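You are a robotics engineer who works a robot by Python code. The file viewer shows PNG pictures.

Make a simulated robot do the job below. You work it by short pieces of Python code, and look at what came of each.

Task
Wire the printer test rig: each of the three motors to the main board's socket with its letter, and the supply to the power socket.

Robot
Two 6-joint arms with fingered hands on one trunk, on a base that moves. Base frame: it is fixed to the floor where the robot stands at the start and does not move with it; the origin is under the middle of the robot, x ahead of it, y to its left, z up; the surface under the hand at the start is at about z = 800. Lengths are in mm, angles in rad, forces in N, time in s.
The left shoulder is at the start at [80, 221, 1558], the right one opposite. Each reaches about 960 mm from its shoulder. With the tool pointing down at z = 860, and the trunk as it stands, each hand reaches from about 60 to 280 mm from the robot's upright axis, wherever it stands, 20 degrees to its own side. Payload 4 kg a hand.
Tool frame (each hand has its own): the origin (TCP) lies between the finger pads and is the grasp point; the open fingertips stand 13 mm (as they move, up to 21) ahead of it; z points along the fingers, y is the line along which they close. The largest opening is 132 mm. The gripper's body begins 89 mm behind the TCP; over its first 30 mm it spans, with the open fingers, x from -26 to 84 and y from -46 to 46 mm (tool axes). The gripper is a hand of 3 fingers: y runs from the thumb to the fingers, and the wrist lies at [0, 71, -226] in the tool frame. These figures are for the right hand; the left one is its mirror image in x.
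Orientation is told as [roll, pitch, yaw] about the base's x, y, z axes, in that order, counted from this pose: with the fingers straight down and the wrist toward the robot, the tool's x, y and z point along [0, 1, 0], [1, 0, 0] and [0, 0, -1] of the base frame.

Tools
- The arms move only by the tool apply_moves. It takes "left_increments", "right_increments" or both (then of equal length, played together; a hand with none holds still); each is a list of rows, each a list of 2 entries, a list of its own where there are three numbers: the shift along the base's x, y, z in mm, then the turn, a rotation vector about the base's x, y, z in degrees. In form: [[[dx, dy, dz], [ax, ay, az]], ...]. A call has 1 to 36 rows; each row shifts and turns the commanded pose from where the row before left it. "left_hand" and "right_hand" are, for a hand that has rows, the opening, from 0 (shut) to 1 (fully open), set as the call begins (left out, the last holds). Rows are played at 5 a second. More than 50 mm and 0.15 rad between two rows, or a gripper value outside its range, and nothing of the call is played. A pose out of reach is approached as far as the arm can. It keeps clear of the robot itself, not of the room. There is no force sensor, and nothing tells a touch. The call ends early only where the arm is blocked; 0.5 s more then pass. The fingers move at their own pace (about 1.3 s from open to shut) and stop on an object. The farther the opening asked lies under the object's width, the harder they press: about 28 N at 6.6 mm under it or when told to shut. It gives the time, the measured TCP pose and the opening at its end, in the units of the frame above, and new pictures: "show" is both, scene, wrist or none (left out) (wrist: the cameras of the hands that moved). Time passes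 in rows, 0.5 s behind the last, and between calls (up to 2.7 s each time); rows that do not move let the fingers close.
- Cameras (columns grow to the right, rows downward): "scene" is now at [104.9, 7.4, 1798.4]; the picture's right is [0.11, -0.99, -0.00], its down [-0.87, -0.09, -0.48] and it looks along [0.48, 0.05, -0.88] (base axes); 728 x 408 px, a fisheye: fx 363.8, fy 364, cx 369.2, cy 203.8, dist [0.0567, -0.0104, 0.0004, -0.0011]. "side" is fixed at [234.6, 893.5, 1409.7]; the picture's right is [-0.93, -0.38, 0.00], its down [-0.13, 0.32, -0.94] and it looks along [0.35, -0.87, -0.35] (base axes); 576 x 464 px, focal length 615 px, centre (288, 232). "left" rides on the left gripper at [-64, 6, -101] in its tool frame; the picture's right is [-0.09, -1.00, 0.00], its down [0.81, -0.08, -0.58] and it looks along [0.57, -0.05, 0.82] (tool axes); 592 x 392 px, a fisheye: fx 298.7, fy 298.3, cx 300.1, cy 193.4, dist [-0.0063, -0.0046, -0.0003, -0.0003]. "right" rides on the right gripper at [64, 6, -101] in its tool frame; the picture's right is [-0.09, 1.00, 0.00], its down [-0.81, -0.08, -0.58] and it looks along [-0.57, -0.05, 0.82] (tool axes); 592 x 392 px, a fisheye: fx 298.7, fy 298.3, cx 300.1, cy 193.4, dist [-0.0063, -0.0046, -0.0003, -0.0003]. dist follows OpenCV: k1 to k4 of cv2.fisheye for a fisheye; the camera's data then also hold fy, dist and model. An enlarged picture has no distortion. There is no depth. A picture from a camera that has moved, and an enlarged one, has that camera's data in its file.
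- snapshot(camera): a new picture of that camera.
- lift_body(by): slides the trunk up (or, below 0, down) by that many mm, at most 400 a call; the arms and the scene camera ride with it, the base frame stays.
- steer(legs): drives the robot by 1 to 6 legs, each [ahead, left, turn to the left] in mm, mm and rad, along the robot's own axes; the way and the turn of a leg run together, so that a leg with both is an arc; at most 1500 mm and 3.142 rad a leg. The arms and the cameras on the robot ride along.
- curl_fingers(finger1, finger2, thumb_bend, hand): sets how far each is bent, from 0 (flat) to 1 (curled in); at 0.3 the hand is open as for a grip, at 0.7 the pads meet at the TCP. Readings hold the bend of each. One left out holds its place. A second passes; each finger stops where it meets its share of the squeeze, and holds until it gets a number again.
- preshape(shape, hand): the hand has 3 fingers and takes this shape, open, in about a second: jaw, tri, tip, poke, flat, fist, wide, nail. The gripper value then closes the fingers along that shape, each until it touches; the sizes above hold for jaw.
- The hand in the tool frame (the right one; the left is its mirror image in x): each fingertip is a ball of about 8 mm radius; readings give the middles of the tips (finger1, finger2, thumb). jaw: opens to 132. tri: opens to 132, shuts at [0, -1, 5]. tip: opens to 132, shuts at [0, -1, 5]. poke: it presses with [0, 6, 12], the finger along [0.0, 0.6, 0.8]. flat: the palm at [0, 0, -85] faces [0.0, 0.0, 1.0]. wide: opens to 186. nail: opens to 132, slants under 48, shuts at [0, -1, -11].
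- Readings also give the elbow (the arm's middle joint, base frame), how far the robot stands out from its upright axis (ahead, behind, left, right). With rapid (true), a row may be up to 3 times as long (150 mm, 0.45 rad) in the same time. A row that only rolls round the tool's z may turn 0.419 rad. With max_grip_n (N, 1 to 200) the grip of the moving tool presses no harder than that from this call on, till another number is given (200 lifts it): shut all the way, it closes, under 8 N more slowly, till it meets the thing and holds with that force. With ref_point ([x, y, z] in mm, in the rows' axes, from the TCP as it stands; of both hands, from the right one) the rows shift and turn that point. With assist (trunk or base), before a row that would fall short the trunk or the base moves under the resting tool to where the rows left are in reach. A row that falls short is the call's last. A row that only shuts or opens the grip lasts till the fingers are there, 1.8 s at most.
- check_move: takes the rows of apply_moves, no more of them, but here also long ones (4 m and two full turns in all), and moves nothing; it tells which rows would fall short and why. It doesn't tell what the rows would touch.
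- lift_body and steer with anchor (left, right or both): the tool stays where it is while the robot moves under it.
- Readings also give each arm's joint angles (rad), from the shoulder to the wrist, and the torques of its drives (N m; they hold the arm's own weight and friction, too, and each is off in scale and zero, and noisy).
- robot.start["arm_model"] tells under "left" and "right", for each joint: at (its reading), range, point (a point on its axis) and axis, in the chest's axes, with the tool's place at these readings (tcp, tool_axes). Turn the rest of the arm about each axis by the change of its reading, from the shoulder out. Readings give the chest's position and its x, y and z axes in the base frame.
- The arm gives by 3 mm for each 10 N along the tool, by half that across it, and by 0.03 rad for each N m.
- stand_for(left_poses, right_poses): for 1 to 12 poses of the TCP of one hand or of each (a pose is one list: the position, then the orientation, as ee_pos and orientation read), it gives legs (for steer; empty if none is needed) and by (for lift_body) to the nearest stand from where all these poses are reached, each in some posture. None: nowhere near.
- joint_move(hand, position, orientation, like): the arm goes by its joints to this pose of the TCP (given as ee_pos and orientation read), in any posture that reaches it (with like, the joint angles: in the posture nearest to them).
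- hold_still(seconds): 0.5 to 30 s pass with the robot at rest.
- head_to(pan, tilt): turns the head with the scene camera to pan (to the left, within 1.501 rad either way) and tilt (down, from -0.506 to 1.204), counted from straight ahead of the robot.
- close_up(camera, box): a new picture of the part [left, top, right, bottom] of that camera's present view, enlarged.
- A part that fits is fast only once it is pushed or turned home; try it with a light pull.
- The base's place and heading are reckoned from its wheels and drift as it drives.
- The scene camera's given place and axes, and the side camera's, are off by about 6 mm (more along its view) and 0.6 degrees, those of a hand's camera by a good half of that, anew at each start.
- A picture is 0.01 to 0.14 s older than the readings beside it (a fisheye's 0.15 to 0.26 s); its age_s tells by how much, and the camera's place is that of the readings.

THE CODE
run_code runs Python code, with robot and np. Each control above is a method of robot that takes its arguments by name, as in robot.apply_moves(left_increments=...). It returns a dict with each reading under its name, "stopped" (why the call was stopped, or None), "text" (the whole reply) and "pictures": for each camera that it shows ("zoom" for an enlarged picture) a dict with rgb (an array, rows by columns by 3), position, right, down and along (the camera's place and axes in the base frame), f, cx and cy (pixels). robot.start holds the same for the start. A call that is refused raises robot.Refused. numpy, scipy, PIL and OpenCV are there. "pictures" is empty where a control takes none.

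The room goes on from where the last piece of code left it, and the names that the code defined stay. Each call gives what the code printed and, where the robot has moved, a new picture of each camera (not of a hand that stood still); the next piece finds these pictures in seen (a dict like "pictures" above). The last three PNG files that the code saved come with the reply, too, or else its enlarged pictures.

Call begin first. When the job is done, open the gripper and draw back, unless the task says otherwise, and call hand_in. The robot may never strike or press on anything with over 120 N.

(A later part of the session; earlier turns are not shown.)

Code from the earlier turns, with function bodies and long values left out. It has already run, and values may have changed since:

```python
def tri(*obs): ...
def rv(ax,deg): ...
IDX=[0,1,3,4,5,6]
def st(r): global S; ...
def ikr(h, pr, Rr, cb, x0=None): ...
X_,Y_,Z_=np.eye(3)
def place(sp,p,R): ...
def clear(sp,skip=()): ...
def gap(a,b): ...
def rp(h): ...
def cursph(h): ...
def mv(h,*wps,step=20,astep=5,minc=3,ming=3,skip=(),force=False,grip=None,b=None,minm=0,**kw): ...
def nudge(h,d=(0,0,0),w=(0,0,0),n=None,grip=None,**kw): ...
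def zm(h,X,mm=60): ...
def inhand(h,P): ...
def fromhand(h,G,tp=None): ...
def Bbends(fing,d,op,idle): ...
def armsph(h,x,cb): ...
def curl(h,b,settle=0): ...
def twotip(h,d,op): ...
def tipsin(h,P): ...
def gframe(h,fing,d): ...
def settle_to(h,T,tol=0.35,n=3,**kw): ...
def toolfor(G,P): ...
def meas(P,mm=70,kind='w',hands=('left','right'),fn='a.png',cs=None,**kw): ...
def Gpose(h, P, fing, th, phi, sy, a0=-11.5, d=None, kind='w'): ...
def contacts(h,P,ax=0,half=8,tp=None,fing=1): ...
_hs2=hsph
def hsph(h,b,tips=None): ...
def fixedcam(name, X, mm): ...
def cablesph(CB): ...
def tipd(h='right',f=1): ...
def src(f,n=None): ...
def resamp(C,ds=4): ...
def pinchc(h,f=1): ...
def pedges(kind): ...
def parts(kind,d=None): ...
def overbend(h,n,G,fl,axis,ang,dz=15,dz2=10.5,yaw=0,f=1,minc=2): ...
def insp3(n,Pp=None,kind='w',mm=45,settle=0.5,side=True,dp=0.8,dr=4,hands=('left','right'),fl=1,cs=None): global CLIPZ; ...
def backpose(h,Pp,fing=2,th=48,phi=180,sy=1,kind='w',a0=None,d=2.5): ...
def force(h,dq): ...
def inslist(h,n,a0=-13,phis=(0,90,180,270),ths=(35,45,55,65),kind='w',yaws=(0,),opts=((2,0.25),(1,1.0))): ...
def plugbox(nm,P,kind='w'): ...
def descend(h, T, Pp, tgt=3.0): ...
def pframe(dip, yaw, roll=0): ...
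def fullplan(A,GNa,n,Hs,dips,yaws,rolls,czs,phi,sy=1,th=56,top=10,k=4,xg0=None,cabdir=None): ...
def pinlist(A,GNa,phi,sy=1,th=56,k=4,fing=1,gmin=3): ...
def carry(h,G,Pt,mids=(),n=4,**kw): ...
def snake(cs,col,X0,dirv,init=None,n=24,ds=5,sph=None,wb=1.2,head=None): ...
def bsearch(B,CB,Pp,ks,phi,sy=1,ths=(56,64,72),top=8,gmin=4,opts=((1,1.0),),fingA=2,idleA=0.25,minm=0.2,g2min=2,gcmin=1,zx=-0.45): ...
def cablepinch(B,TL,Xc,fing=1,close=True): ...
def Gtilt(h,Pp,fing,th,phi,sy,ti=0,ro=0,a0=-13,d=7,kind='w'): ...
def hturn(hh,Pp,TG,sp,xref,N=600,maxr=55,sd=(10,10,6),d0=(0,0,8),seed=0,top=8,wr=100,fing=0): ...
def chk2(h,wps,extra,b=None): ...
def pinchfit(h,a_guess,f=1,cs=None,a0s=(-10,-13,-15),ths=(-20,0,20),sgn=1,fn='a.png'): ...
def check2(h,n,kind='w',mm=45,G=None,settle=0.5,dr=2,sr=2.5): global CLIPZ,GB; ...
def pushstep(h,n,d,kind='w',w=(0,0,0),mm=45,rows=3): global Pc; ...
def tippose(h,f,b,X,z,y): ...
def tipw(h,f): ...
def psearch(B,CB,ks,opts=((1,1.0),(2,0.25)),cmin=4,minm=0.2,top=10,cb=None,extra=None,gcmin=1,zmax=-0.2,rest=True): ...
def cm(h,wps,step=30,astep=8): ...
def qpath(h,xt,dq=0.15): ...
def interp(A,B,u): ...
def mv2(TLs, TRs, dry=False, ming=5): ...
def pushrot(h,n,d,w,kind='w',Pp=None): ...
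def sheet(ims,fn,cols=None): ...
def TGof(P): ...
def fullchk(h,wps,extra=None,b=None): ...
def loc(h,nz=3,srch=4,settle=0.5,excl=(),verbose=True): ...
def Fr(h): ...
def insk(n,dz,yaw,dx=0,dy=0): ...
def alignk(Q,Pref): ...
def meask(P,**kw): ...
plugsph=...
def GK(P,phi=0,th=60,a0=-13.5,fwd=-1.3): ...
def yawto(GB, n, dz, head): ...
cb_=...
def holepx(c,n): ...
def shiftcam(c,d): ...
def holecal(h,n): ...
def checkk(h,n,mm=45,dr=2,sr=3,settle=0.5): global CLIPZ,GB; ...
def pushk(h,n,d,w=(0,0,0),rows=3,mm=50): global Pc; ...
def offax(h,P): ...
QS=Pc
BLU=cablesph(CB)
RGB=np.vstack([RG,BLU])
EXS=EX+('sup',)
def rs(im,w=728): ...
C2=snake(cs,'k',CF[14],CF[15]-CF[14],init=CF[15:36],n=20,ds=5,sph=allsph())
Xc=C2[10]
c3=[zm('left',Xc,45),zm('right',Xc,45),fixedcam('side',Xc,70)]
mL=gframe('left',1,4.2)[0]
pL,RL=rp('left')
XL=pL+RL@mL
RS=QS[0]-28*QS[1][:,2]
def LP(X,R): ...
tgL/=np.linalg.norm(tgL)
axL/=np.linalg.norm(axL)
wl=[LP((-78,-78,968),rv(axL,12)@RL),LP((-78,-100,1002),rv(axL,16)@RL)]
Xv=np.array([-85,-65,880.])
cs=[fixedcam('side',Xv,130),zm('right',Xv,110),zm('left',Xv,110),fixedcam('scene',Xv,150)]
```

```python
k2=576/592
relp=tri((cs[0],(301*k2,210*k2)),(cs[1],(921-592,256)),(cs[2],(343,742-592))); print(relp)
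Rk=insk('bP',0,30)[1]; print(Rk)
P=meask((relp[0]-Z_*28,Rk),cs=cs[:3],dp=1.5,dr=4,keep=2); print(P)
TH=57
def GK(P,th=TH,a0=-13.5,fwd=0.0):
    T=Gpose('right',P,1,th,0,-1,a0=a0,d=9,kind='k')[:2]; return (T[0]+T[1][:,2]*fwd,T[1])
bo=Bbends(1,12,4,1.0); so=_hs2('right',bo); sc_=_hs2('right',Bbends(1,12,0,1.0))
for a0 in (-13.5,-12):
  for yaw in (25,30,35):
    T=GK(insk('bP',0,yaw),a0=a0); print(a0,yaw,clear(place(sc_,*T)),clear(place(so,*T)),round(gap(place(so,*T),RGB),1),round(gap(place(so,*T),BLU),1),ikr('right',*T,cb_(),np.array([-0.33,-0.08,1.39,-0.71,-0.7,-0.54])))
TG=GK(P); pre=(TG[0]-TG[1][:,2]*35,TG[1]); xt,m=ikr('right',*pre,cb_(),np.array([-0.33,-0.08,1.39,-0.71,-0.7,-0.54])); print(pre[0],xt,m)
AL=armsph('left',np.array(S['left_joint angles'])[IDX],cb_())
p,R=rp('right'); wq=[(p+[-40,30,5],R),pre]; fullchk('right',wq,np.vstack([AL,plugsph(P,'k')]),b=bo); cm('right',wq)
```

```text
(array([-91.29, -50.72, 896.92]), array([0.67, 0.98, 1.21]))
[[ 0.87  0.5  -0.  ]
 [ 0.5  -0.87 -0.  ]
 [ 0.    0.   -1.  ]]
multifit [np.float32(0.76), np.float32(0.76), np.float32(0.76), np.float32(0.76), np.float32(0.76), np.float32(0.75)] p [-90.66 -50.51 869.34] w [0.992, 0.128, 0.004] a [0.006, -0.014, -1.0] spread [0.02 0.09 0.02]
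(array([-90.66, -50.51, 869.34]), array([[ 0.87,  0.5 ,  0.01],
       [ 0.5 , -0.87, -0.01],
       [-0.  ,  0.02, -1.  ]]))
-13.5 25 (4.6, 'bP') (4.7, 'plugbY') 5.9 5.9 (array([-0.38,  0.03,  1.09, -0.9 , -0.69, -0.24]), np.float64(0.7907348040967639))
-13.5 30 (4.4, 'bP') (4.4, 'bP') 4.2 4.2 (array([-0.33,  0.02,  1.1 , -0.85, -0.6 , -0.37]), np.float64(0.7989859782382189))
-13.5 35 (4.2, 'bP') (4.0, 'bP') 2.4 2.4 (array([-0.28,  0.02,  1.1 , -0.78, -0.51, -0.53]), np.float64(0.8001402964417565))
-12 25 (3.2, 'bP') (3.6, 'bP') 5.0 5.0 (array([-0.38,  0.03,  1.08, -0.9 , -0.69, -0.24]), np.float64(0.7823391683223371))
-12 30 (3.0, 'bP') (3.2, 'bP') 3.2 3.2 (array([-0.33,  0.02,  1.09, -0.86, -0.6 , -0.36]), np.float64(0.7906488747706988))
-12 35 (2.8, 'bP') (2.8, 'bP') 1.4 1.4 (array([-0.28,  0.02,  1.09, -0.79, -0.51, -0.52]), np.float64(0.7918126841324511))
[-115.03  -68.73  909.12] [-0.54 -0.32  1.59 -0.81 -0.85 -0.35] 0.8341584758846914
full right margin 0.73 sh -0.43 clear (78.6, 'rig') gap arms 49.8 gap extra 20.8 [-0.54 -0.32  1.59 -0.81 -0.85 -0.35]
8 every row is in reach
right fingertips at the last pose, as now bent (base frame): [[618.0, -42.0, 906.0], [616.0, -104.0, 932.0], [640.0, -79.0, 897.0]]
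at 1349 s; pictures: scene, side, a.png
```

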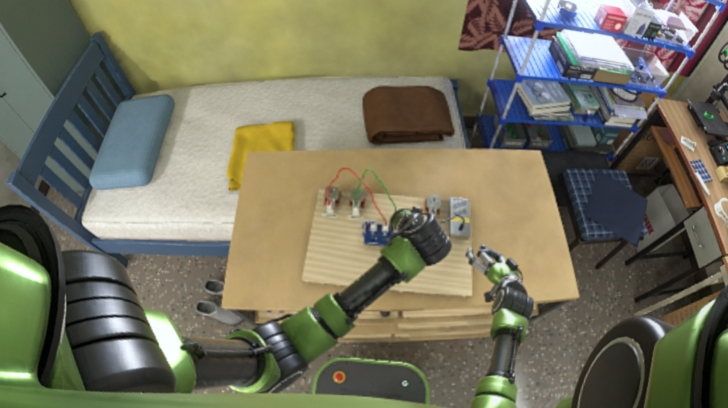

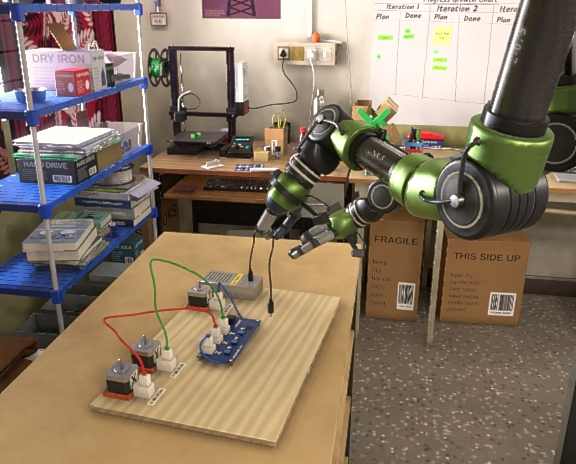

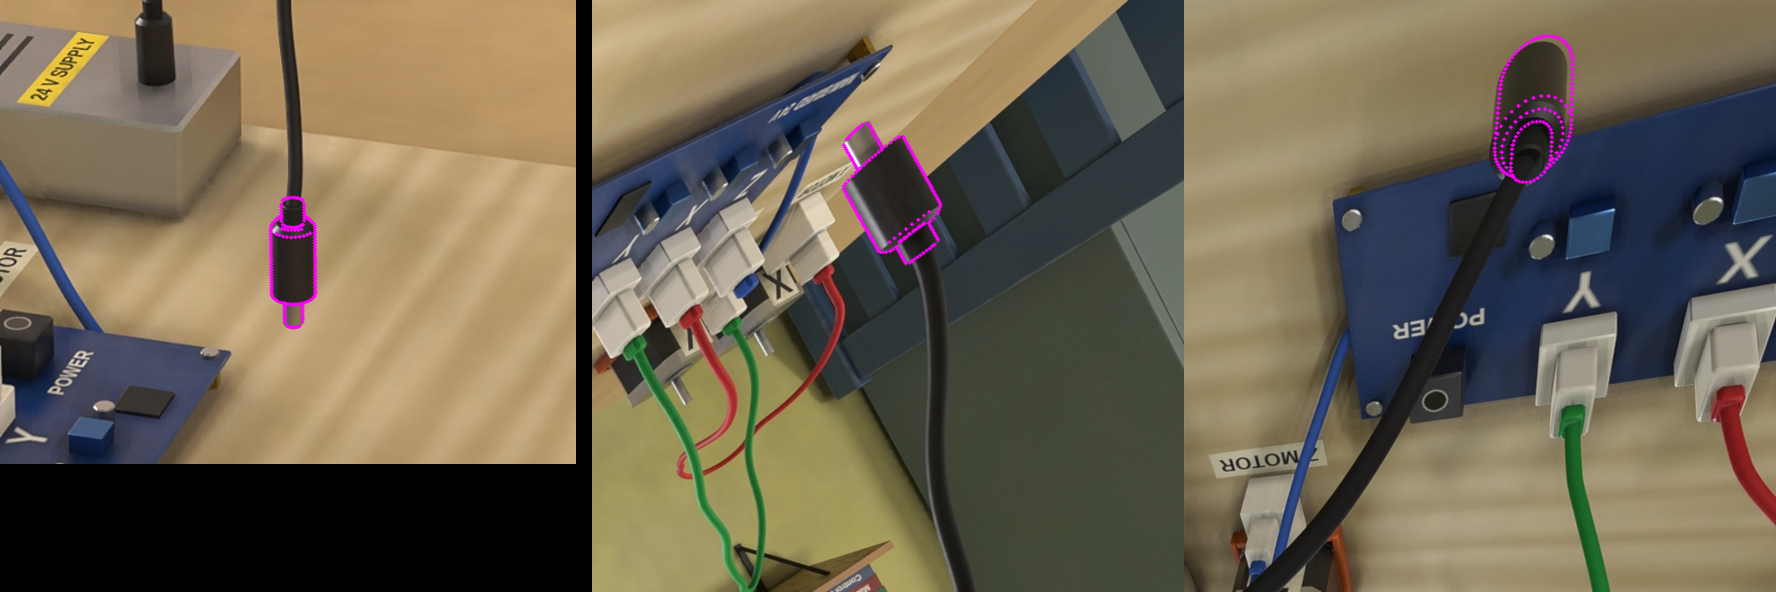

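```python
XLn=pinchc('left',0)[0]
KH=cablesph(resamp(np.array([RS,[10,-215,905],[-10,-190,950],[-45,-150,995],XLn,[-88,-70,980],[-92,-55,940],relp[0]],float),5))
pre=(TG[0]-TG[1][:,2]*26,TG[1])
p,R=rp('right'); wq=[(np.array([-92,-200,905.]),interp((p,R),pre,0.3)[1]),(np.array([-106,-120,900.]),interp((p,R),pre,0.8)[1]),pre]
r_=fullchk('right',wq,np.vstack([AL,plugsph(P,'k'),KH]),b=bo); cm('right',wq)
print(S['right_bend'],bo)
```

```text
full right margin 0.8 sh -0.36 clear (69.4, 'rig') gap arms 42.6 gap extra 12.7 [-0.54 -0.29  1.56 -0.82 -0.85 -0.34]
7 every row is in reach
right fingertips at the last pose, as now bent (base frame): [[624.0, -37.0, 901.0], [623.0, -99.0, 927.0], [646.0, -74.0, 892.0]]
[0.63, 1.0, 0.62] [0.6509089720441354, 1.0, 0.6526214497635261]
at 1349 s; pictures: scene, side
```

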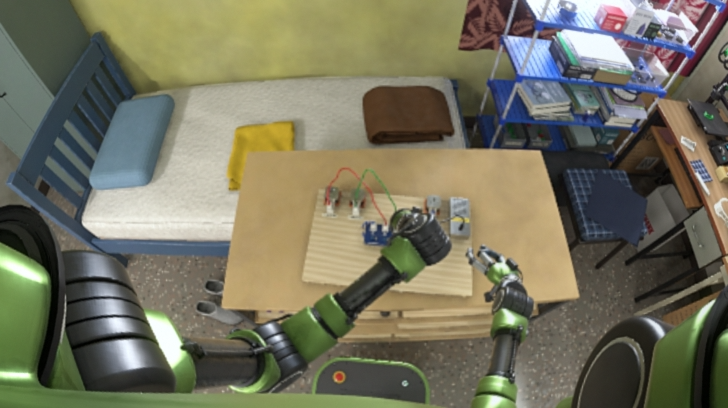

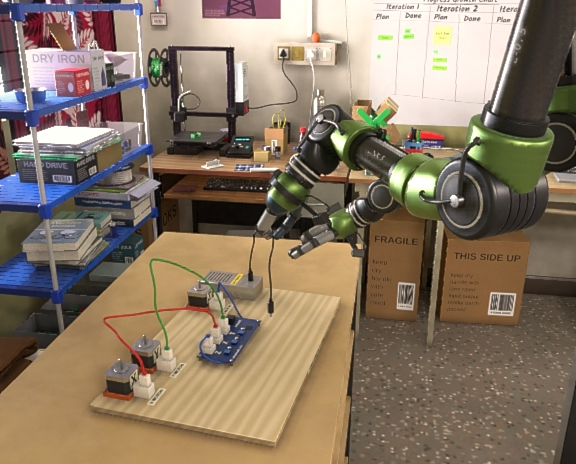

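```python
wq=[(np.array([-86,-200,897.]),interp((p,R),pre,0.3)[1]),(np.array([-104,-122,893.]),interp((p,R),pre,0.8)[1]),pre]
r_=fullchk('right',wq,np.vstack([plugsph(P,'k'),KH]),b=bo); r2=fullchk('right',wq,AL,b=bo)
if r_[1]>-0.35 and r_[4]>8 and r2[4]>20:
    nudge('right',n=1,max_grip_n=28); twotip('right',12,4)
    mv('right',*wq,step=15,astep=5)
    loc('right',excl=EXS); loc('left',settle=0,excl=EXS)
    Xv=P[0]-10*P[1][:,2]; cs=[zm('right',Xv,70),zm('left',Xv,70),fixedcam('side',Xv,90)]
    P=meask(P,cs=cs,dp=1.5,dr=4,keep=2); print(P)
```

```text
full right margin 0.81 sh -0.34 clear (62.4, 'rig') gap arms 42.6 gap extra 11.8 [-0.54 -0.29  1.56 -0.82 -0.85 -0.34]
full right margin 0.81 sh -0.34 clear (62.4, 'rig') gap arms 42.6 gap extra 57.6 [-0.54 -0.29  1.56 -0.82 -0.85 -0.34]
curl right [0.65, 1.0, 0.64] [[12.1, 15.9, 4.6], [-11.8, -21.3, -42.2], [-0.1, -17.9, 3.8]]
mv right margin 0.815 clear (61.5, 'rig') gap 42.6 err [-0.12 -0.11 -0.31] 0.5
loc right [-109.48  -63.71  904.03] off [-0.79  2.01  1.12] n 5
loc left [ -75.39 -101.11 1009.79] off [1.32 0.74 0.52] n 13
side off [2.18 2.76 0.  ] 10 [0.34 0.32 0.  ]
multifit [np.float32(0.9), np.float32(0.9), np.float32(0.9), np.float32(0.9), np.float32(0.9), np.float32(0.87)] p [-90.33 -50.88 869.04] w [0.783, 0.622, -0.0] a [-0.003, 0.004, -1.0] spread [0.01 0.02 0.06]
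(array([-90.33, -50.88, 869.04]), array([[ 0.87,  0.5 , -0.  ],
       [ 0.5 , -0.87,  0.  ],
       [-0.  , -0.  , -1.  ]]))
at 1354 s; pictures: scene, right, side, a.png
```

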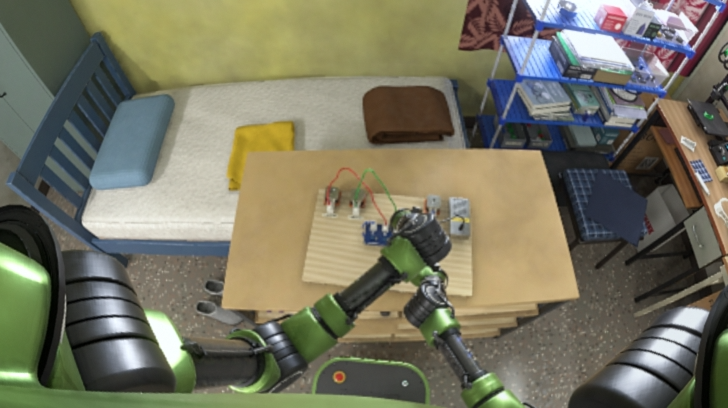

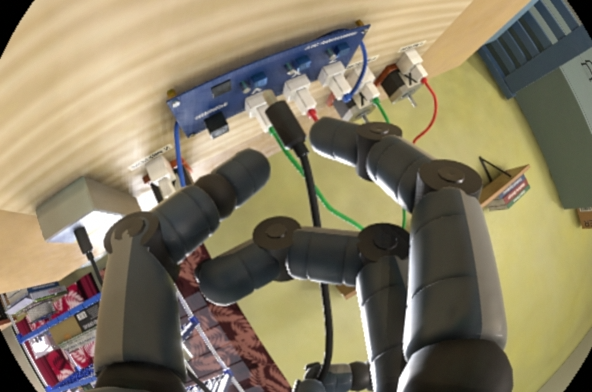

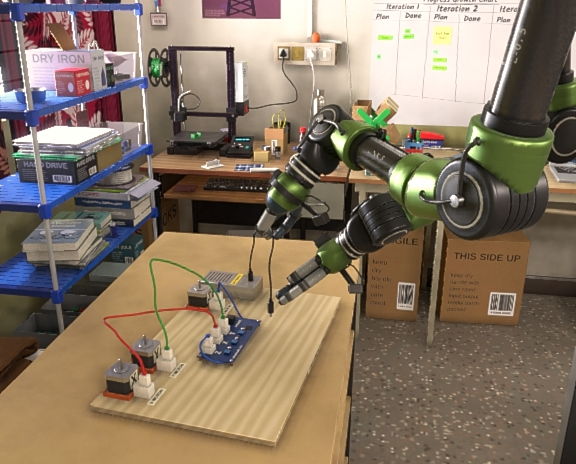

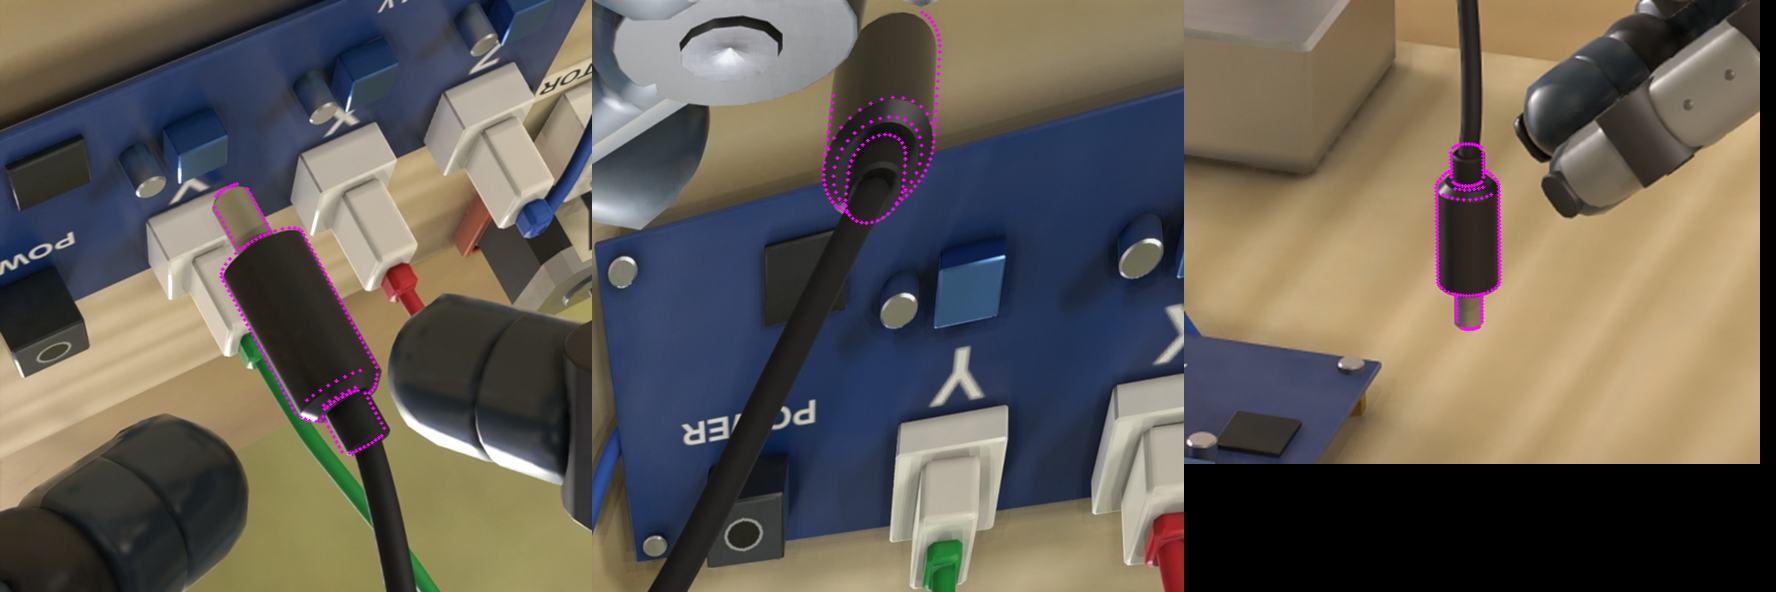

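```python
src(contacts); src(tipsin); src(offax)
TG=GK(P,fwd=0.3)
mv('right',(TG[0]-TG[1][:,2]*15,TG[1]),(TG[0]-TG[1][:,2]*5,TG[1]),step=4); loc('right',excl=EXS,verbose=False)
settle_to('right',TG,tol=0.4,n=2,excl=EXS); loc('left',excl=EXS,verbose=False,settle=0)
cs=[zm('right',Xv,60),zm('left',Xv,60),fixedcam('side',Xv,80)]
P=meask(P,cs=cs,dp=1,dr=3,keep=2); print(tipsin('right',P)); print(contacts('right',P,ax=1,half=4.5)); print((GK(P,fwd=0.3)[0]-rp('right')[0])@P[1], offax('right',P))
```

```text
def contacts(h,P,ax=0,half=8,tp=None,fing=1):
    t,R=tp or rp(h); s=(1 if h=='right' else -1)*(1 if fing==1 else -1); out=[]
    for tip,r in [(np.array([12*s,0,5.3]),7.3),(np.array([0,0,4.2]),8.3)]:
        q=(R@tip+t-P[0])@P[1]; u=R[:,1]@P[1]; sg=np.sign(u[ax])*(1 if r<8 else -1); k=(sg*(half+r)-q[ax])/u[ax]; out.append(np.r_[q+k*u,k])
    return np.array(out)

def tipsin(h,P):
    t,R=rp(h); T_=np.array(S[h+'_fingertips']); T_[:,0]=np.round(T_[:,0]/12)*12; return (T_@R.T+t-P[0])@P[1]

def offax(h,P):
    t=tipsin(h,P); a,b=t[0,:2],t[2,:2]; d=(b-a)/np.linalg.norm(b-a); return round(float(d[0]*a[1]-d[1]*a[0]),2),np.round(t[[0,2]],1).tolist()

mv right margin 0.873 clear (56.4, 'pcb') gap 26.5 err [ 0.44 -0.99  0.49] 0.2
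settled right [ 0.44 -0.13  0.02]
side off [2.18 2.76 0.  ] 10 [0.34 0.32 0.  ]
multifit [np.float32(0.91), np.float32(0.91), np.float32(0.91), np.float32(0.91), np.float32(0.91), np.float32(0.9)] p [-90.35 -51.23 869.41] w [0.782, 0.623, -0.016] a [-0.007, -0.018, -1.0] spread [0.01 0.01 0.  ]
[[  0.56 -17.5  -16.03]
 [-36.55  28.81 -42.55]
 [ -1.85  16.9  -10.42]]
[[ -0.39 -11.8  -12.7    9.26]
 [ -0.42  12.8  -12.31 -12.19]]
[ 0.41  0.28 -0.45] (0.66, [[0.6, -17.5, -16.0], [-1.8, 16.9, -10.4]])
at 1359 s; pictures: scene, right, side, a.png
```

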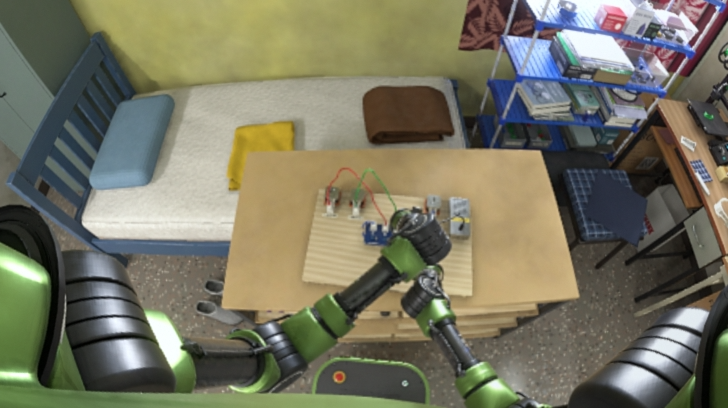

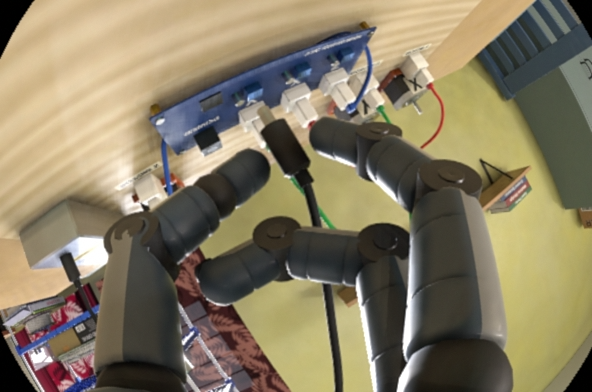

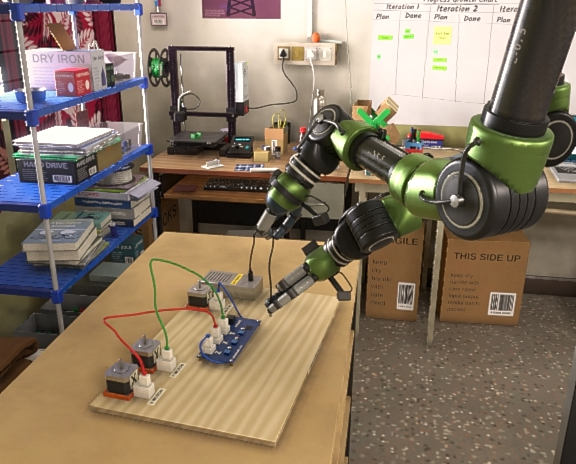

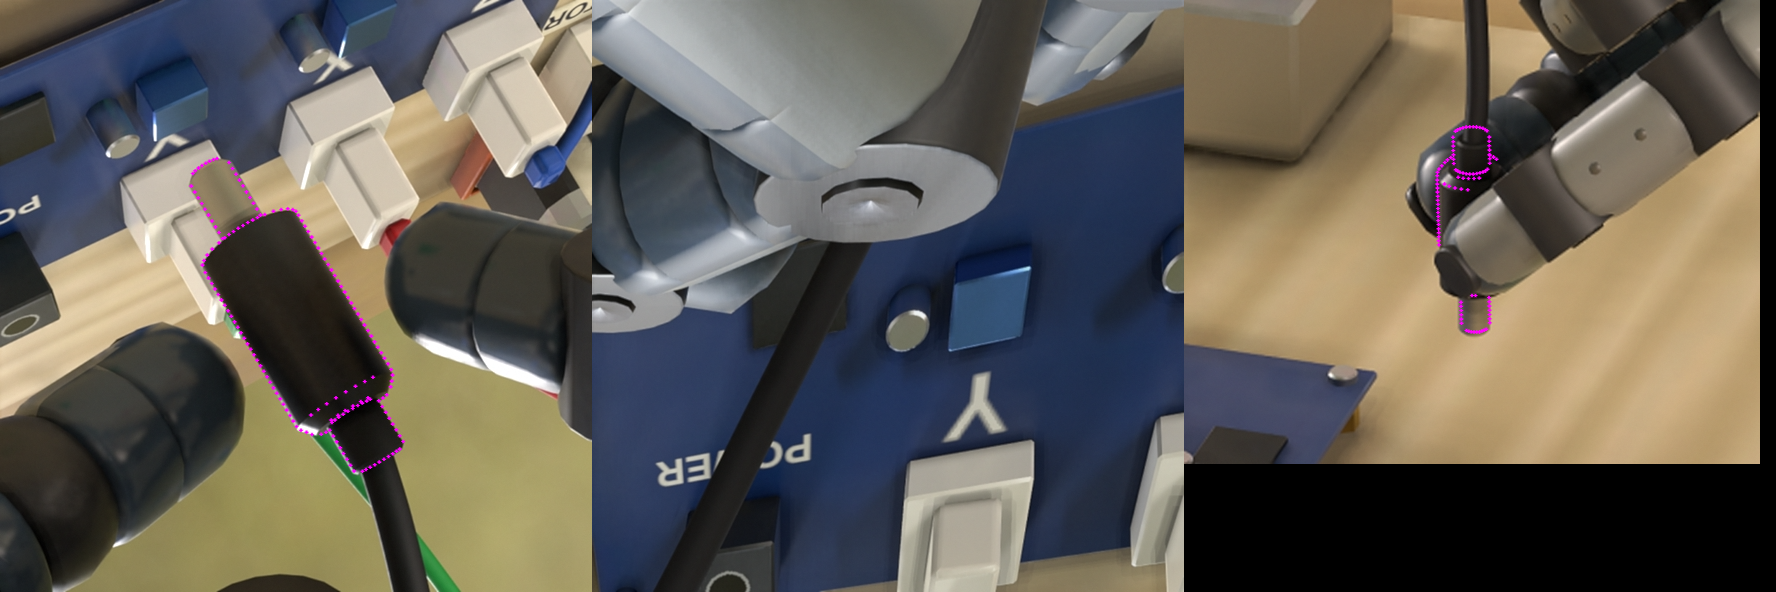

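```python
nudge('right',P[1]@np.array([1.3,0.3,-0.6]),n=2); loc('right',excl=EXS,verbose=False); print(contacts('right',P,ax=1,half=4.5))
curl('right',[0.76,None,0.69],0.7); print('tipd',tipd('right',0))
loc('right',settle=0,excl=EXS,verbose=False)
cs=[zm('right',Xv,60),fixedcam('side',Xv,80)]
Q=meask(P,cs=cs,dp=1.5,dr=6,keep=3); print(offax('right',Q))
```

```text
[[  1.14 -11.8  -13.16   9.02]
 [  1.07  12.8  -12.76 -12.43]]
curl right [0.71, 1.0, 0.69] [[12.9, 8.3, 0.8], [-11.7, -20.9, -43.3], [-0.1, -10.4, 4.0]]
tipd 23.0
side off [2.19 2.76 0.  ] 10 [0.34 0.32 0.  ]
multifit [np.float32(0.92), np.float32(0.92), np.float32(0.92), np.float32(0.92), np.float32(0.91), np.float32(0.91)] p [-92.39 -52.03 870.38] w [0.645, 0.764, 0.005] a [-0.005, 0.011, -1.0] spread [0.01 0.02 0.01]
(-1.71, [[-0.3, -11.0, -14.0], [3.8, 11.1, -13.0]])
at 1362 s; pictures: scene, right, side, a.png
```

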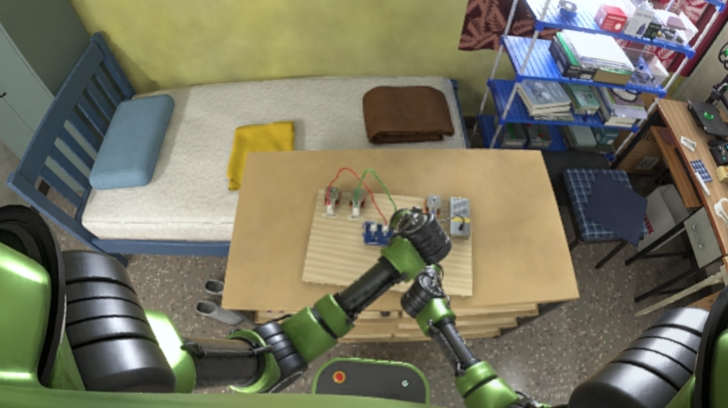

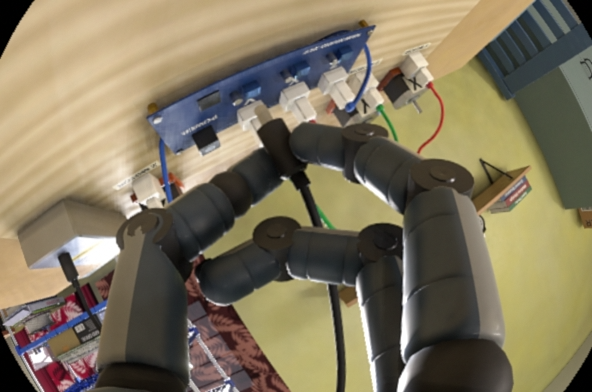

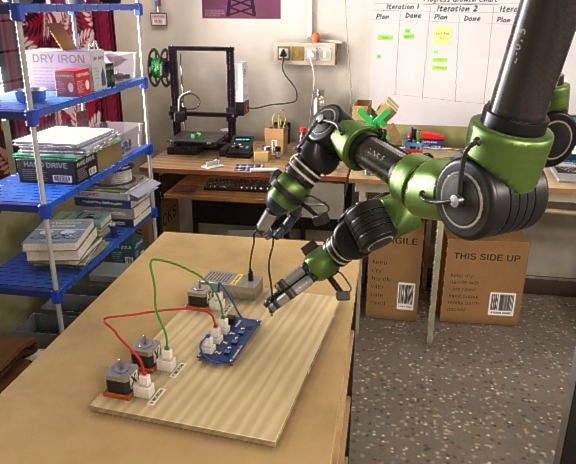

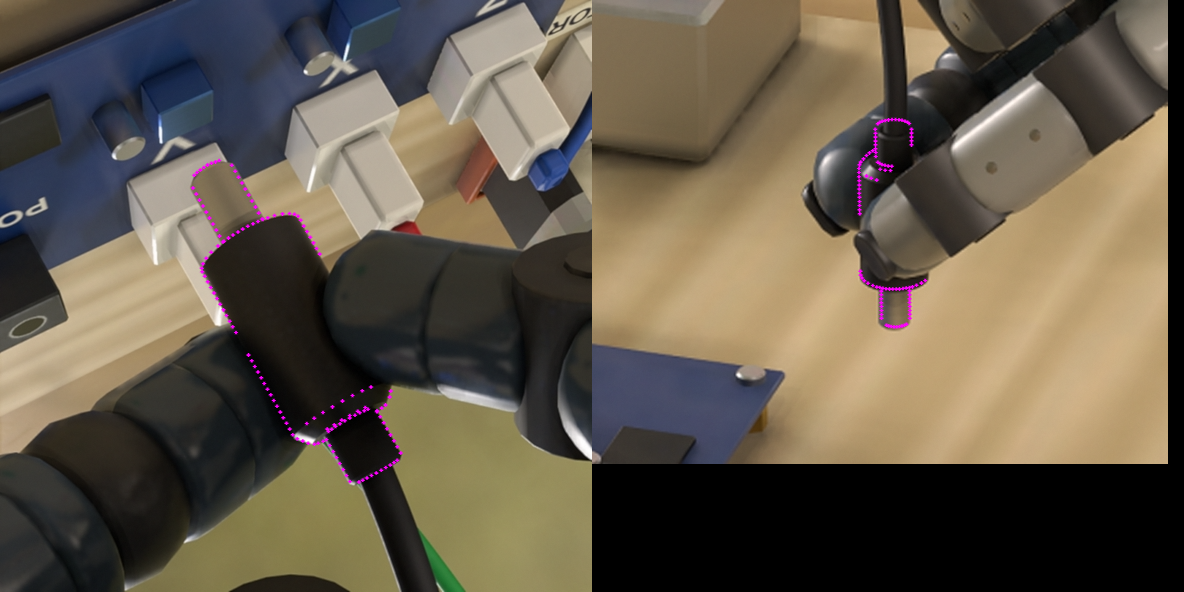

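```python
st(robot.hold_still(seconds=2)); loc('right',settle=0,excl=EXS,verbose=False)
cs=[zm('right',Xv,60),fixedcam('side',Xv,80)]
Q=meask(Q,cs=cs,dp=1,dr=3,keep=2); print(offax('right',Q),tipd('right',0))
GB=inhand('right',Q)
spR=hsph('right',S['right_bend'],S['right_fingertips'])
for yw in (20,25,30,35):
    q=place(spR,*toolfor(GB,insk('bP',0,yw))); print(yw,clear(q,skip=('bP',)),clear(q),round(gap(q,RGB),1))
yw=28
pl,Rl=rp('left'); XL=pl+Rl@mL; print(XL)
Pe=insk('bP',32,yw,dx=-8)
N=16; TLs=[];TRs=[]
XE=np.array([48,-128,972.])
spL=hsph('left',S['left_bend'])
for i in range(1,N+1):
    u=i/N; Pp=interp(Q,Pe,u); Pp=(Pp[0]+np.sin(np.pi*u)*np.array([-4,-6,5]),Pp[1]); TRs.append(toolfor(GB,Pp))
    X=XL+(XE-XL)*u+np.sin(np.pi*u)*np.array([0,-6,10]); Rn=rv(Z_,8*u)@Rl; TLs.append(LP(X,Rn))
    print(i,np.round(Pp[0]),np.round(X),round(np.linalg.norm(X-(Pp[0]-28*Pp[1][:,2]))),round(np.linalg.norm(X-RS)),round(gap(place(spL,*TLs[-1]),RGB)),round(gap(place(spR,*TRs[-1]),RGB)))
mv2(TLs,TRs,dry=True)
```

```text
side off [2.19 2.76 0.  ] 10 [0.34 0.32 0.  ]
multifit [np.float32(0.92), np.float32(0.92), np.float32(0.92), np.float32(0.92), np.float32(0.91), np.float32(0.91)] p [-92.42 -51.96 870.38] w [0.798, 0.603, 0.004] a [-0.005, 0.014, -1.0] spread [0.02 0.03 0.01]
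(-1.72, [[-0.3, -10.9, -14.0], [3.8, 11.1, -13.0]]) 23.0
20 (4.9, 'relbY') (4.0, 'bP') 9.5
25 (7.0, 'plugbY') (4.0, 'bP') 8.1
30 (8.5, 'plugbY') (4.0, 'bP') 6.2
35 (10.2, 'plugbY') (4.1, 'bP') 4.2
[ -77.99 -100.94 1002.52]
1 [-88. -55. 871.] [ -70. -104. 1003.] 116 195 124 73
2 [-83. -57. 872.] [ -62. -107. 1003.] 116 190 120 70
3 [-79. -59. 873.] [ -54. -109. 1002.] 116 185 116 67
4 [-74. -62. 873.] [ -46. -112. 1002.] 116 181 113 64
5 [-69. -64. 874.] [ -39. -114. 1001.] 116 176 109 61
6 [-64. -66. 874.] [ -31. -117. 1000.] 116 172 105 59
7 [-59. -67. 874.] [ -23. -119.  999.] 116 168 102 56
8 [-54. -69. 874.] [ -15. -120.  997.] 115 164 98 53
9 [-49. -70. 873.] [  -7. -122.  995.] 115 161 95 51
10 [-43. -71. 873.] [   1. -123.  993.] 114 157 91 47
11 [-38. -72. 872.] [   9. -125.  990.] 114 154 88 43
12 [-32. -73. 871.] [  17. -125.  987.] 113 151 84 39
13 [-26. -73. 870.] [  24. -126.  983.] 112 148 82 35
14 [-20. -74. 869.] [  32. -127.  980.] 111 146 79 31
15 [-14. -74. 868.] [  40. -127.  976.] 110 144 77 28
16 [ -8. -74. 867.] [  48. -128.  972.] 109 143 76 24
mv2 margin 0.56 clear (21.6, 'relbY') gap 22.2 {'left': array([-0.68,  0.45,  1.03, -0.7 , -1.29, -0.81]), 'right': array([-0.36, -0.04,  1.27, -0.78, -0.73, -0.44])}
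at 1364 s; pictures: scene, side, a.png
```

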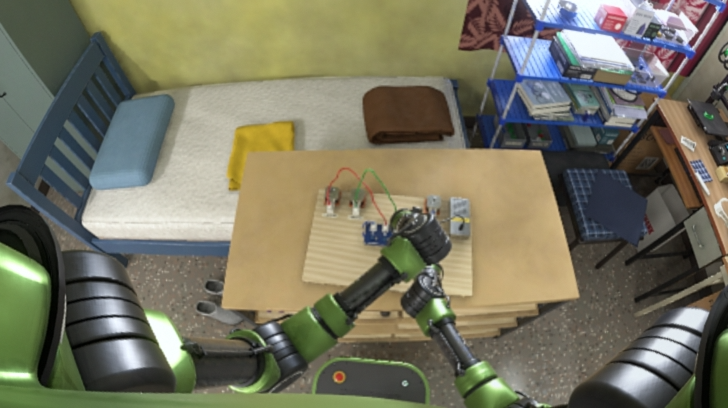

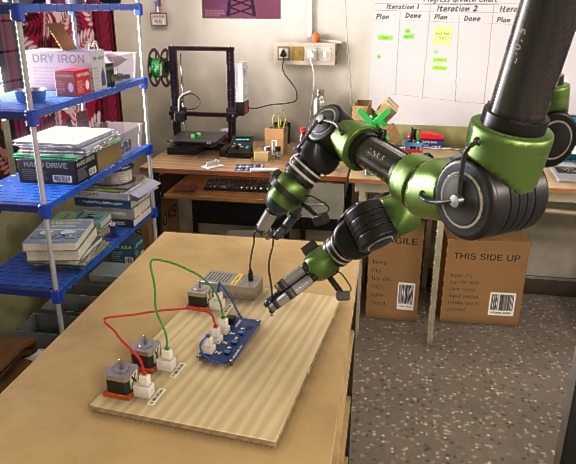

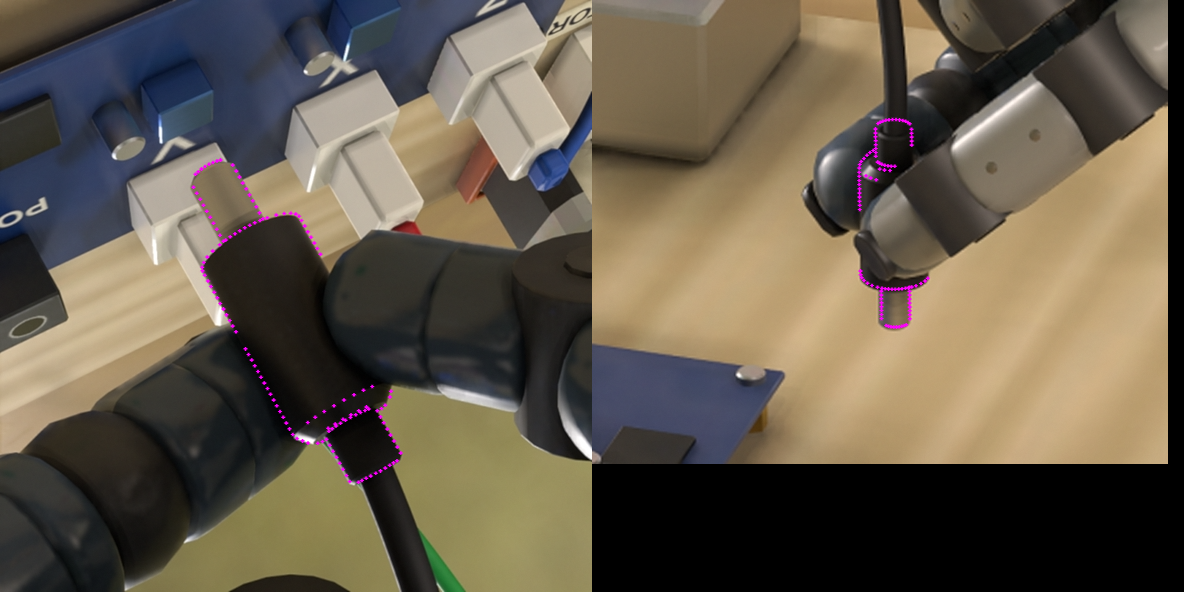

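```python
TLs=[];TRs=[]
for i in range(1,N+1):
    u=i/N; Pp=interp(Q,Pe,u); Pp=(Pp[0]+np.sin(np.pi*u)*np.array([-4,-6,4]),Pp[1]); TRs.append(toolfor(GB,Pp))
    X=XL+(XE-XL)*u+np.sin(np.pi*u)*np.array([3,-4,3]); Rn=rv(Z_,8*u)@Rl; TLs.append(LP(X,Rn))
r=mv2(TLs,TRs,ming=15)
st(robot.hold_still(seconds=0.7)); print(tipd('left',0),tipd('right',0))
loc('left',settle=0,excl=EXS); loc('right',settle=0,excl=EXS)
Xw=np.array([20,-130,910.])
Q=meask(fromhand('right',GB),cs=[zm('right',fromhand('right',GB)[0],60)],dp=1,dr=4,keep=2,fn=None); print(offax('right',Q))
sheet([rs(c,592) for c in (fixedcam('side',Xw,260)['rgb'],fixedcam('scene',Xw,300)['rgb'],meas.ims[0])],'a.png',3)
```

```text
mv2 margin 0.56 clear (21.6, 'relbY') gap 22.7 {'left': array([-0.68,  0.45,  1.03, -0.7 , -1.29, -0.81]), 'right': array([-0.36, -0.04,  1.27, -0.78, -0.73, -0.44])}
err [-0.84 -1.73  0.36] [-0.83 -0.75  1.53]
16.8 22.8
loc left [  50.99 -127.8   978.91] off [0. 0. 0.] n 0
loc right [ -5.61 -75.04 887.99] off [0.47 2.22 0.79] n 10
multifit [np.float32(0.91), np.float32(0.91), np.float32(0.91), np.float32(0.91), np.float32(0.9), np.float32(0.9)] p [ -9.26 -74.67 868.48] w [0.736, 0.677, -0.017] a [-0.012, -0.012, -1.0] spread [0.03 0.01 0.01]
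(-2.16, [[0.6, -11.5, -13.5], [3.7, 11.0, -12.9]])
side off [2.22 2.88 0.  ] 9 [0.28 0.33 0.  ]
scene off [ 8.96 -3.04  0.  ] 1 [0. 0. 0.]
at 1369 s; pictures: scene, right, left, side, a.png
```

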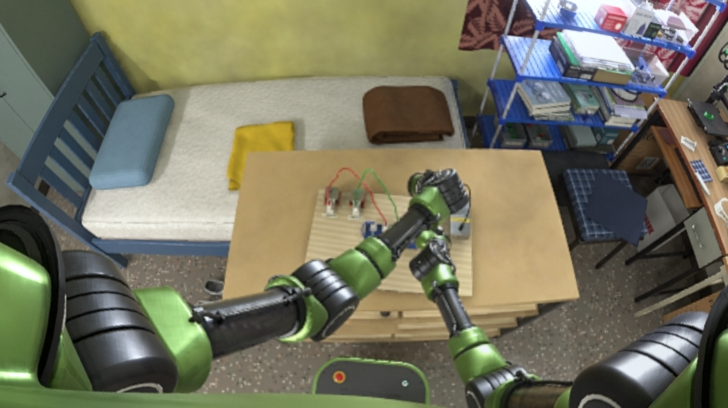

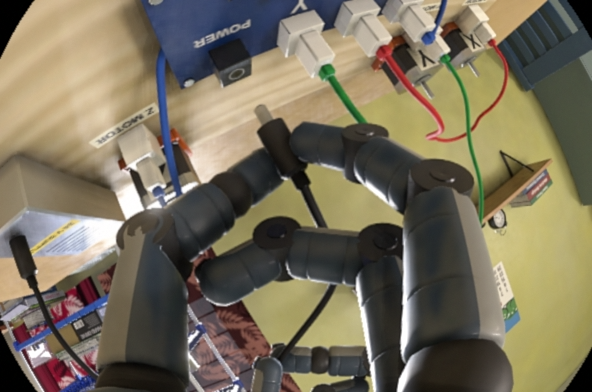

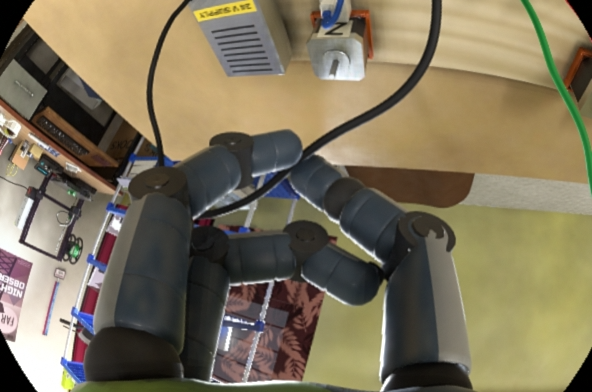

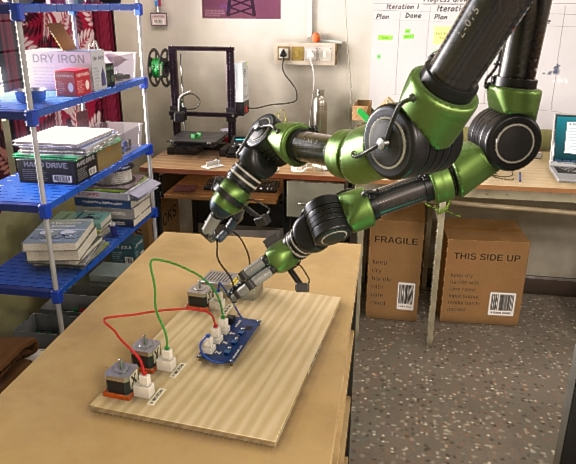

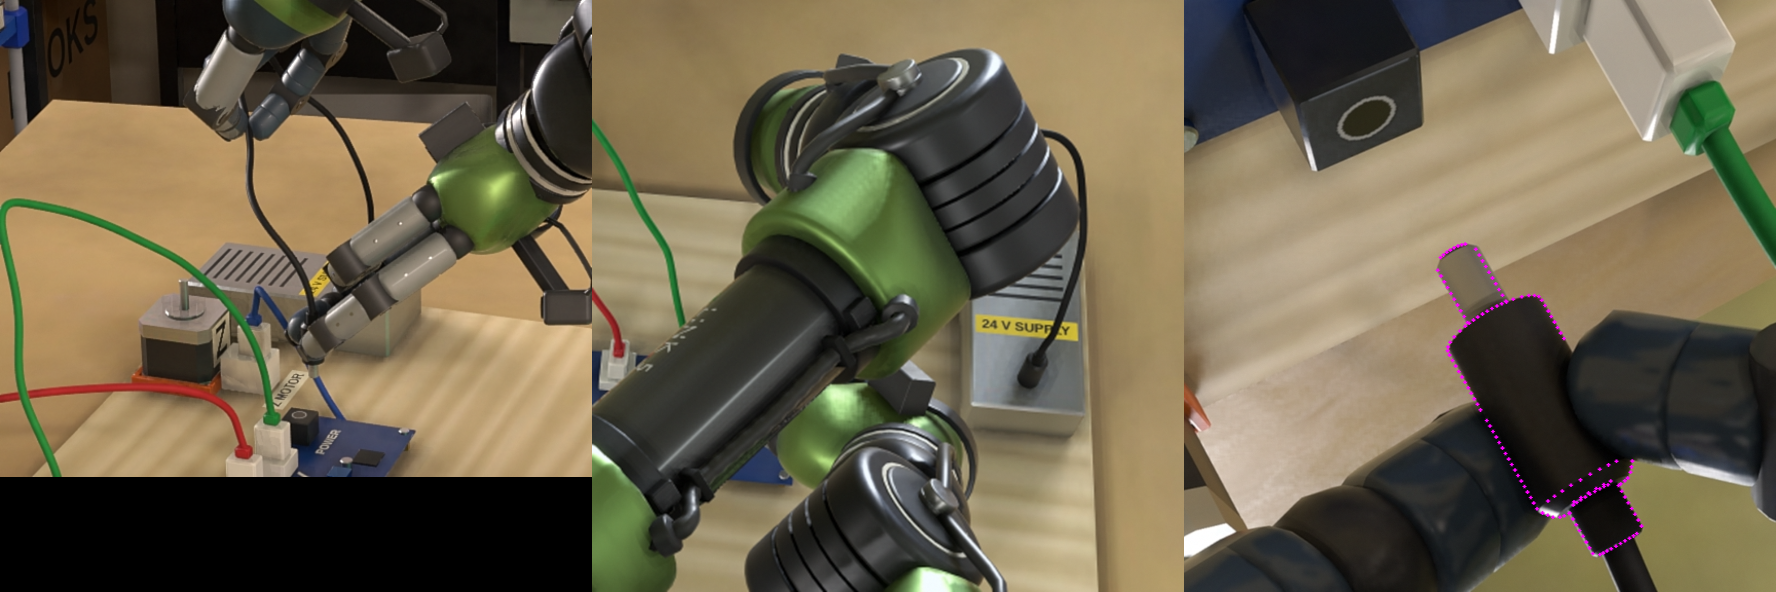

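```python
GB=inhand('right',Q)
pl,Rl=rp('left')
for b in (0.6,0.5,0.4): print(b,round(gap(place(hsph('left',[b,1,b]),pl,Rl),cursph('right')),1),round(gap(place(hsph('left',[b,1,b]),pl,Rl),RGB),1))
curl('left',[0.5,None,0.5],1.0)
loc('right',settle=0.6,excl=EXS,verbose=False)
Xw=np.array([45,-135,970.])
sheet([rs(c,592) for c in (fixedcam('side',Xw,200)['rgb'],zm('right',Xw,150)['rgb'])],'a.png',2)
```

```text
0.6 33.6 70.3
0.5 33.6 67.2
0.4 33.6 63.9
curl left [0.5, 1.0, 0.5] [[-12.1, 40.9, 5.9], [12.1, -20.6, -43.6], [0.2, -42.2, 4.5]]
side off [2.18 2.87 0.  ] 9 [0.29 0.32 0.  ]
at 1372 s; pictures: scene, left, side, a.png
```

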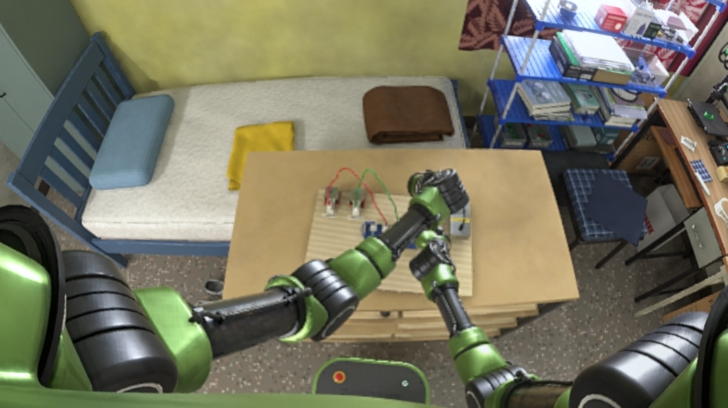

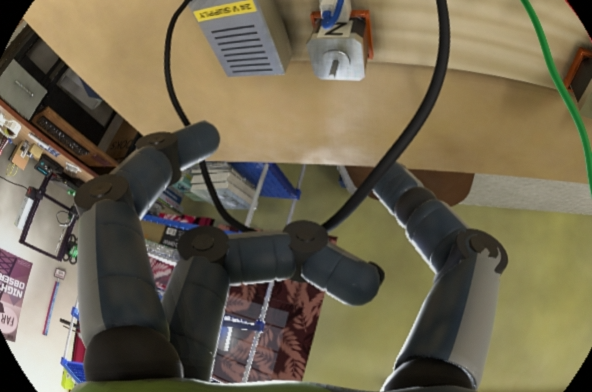

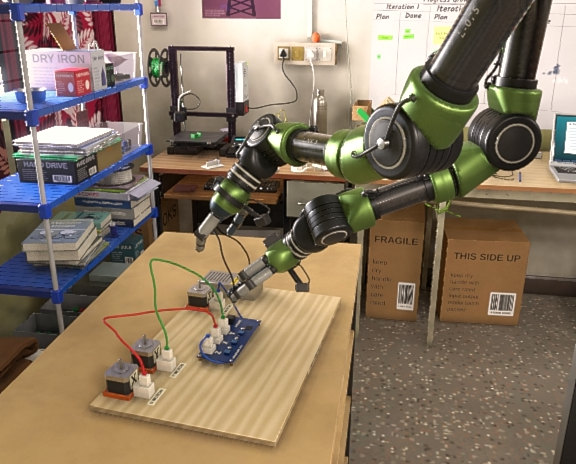

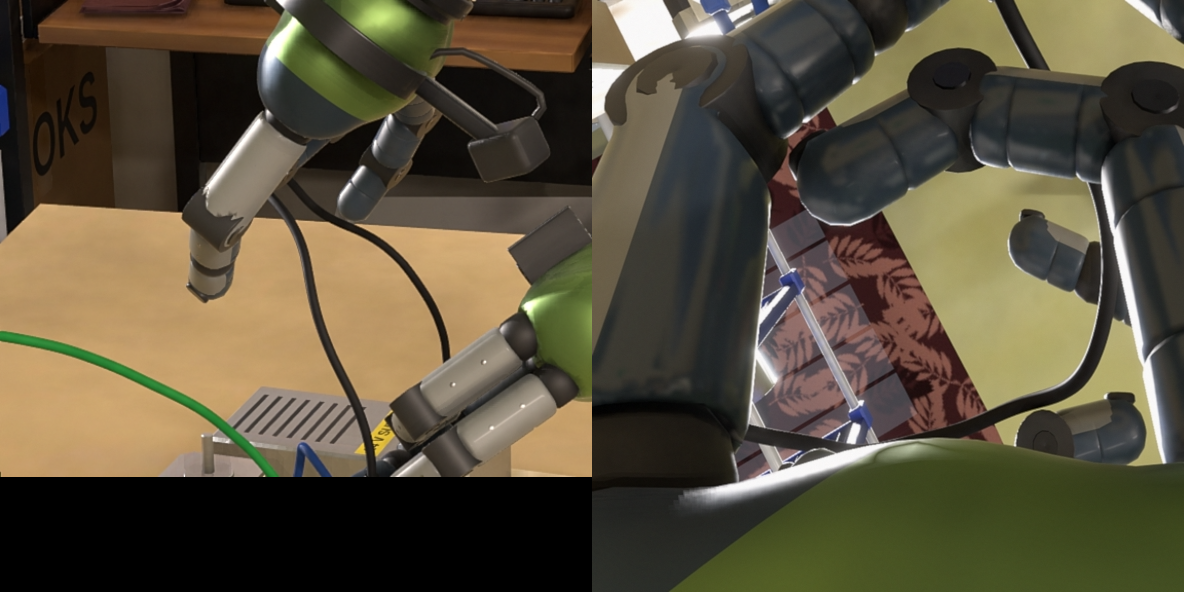

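```python
pl,Rl=rp('left'); print(Rl[:,2])
mv('left',(pl-Rl[:,2]*15+[0,0,14],Rl),step=6)
loc('right',settle=0.6,excl=EXS,verbose=False)
Xw=np.array([45,-135,990.])
sheet([rs(c,592) for c in (fixedcam('side',Xw,200)['rgb'],zm('right',Xw,150)['rgb'])],'a.png',2)
```

```text
[ 0.46 -0.32 -0.83]
mv left margin 0.636 clear (109.6, 'mZs') gap 40.5 err [-0.96  0.06 -0.8 ] 0.1
side off [2.17 2.87 0.  ] 9 [0.29 0.32 0.  ]
at 1374 s; pictures: scene, left, side, a.png
```

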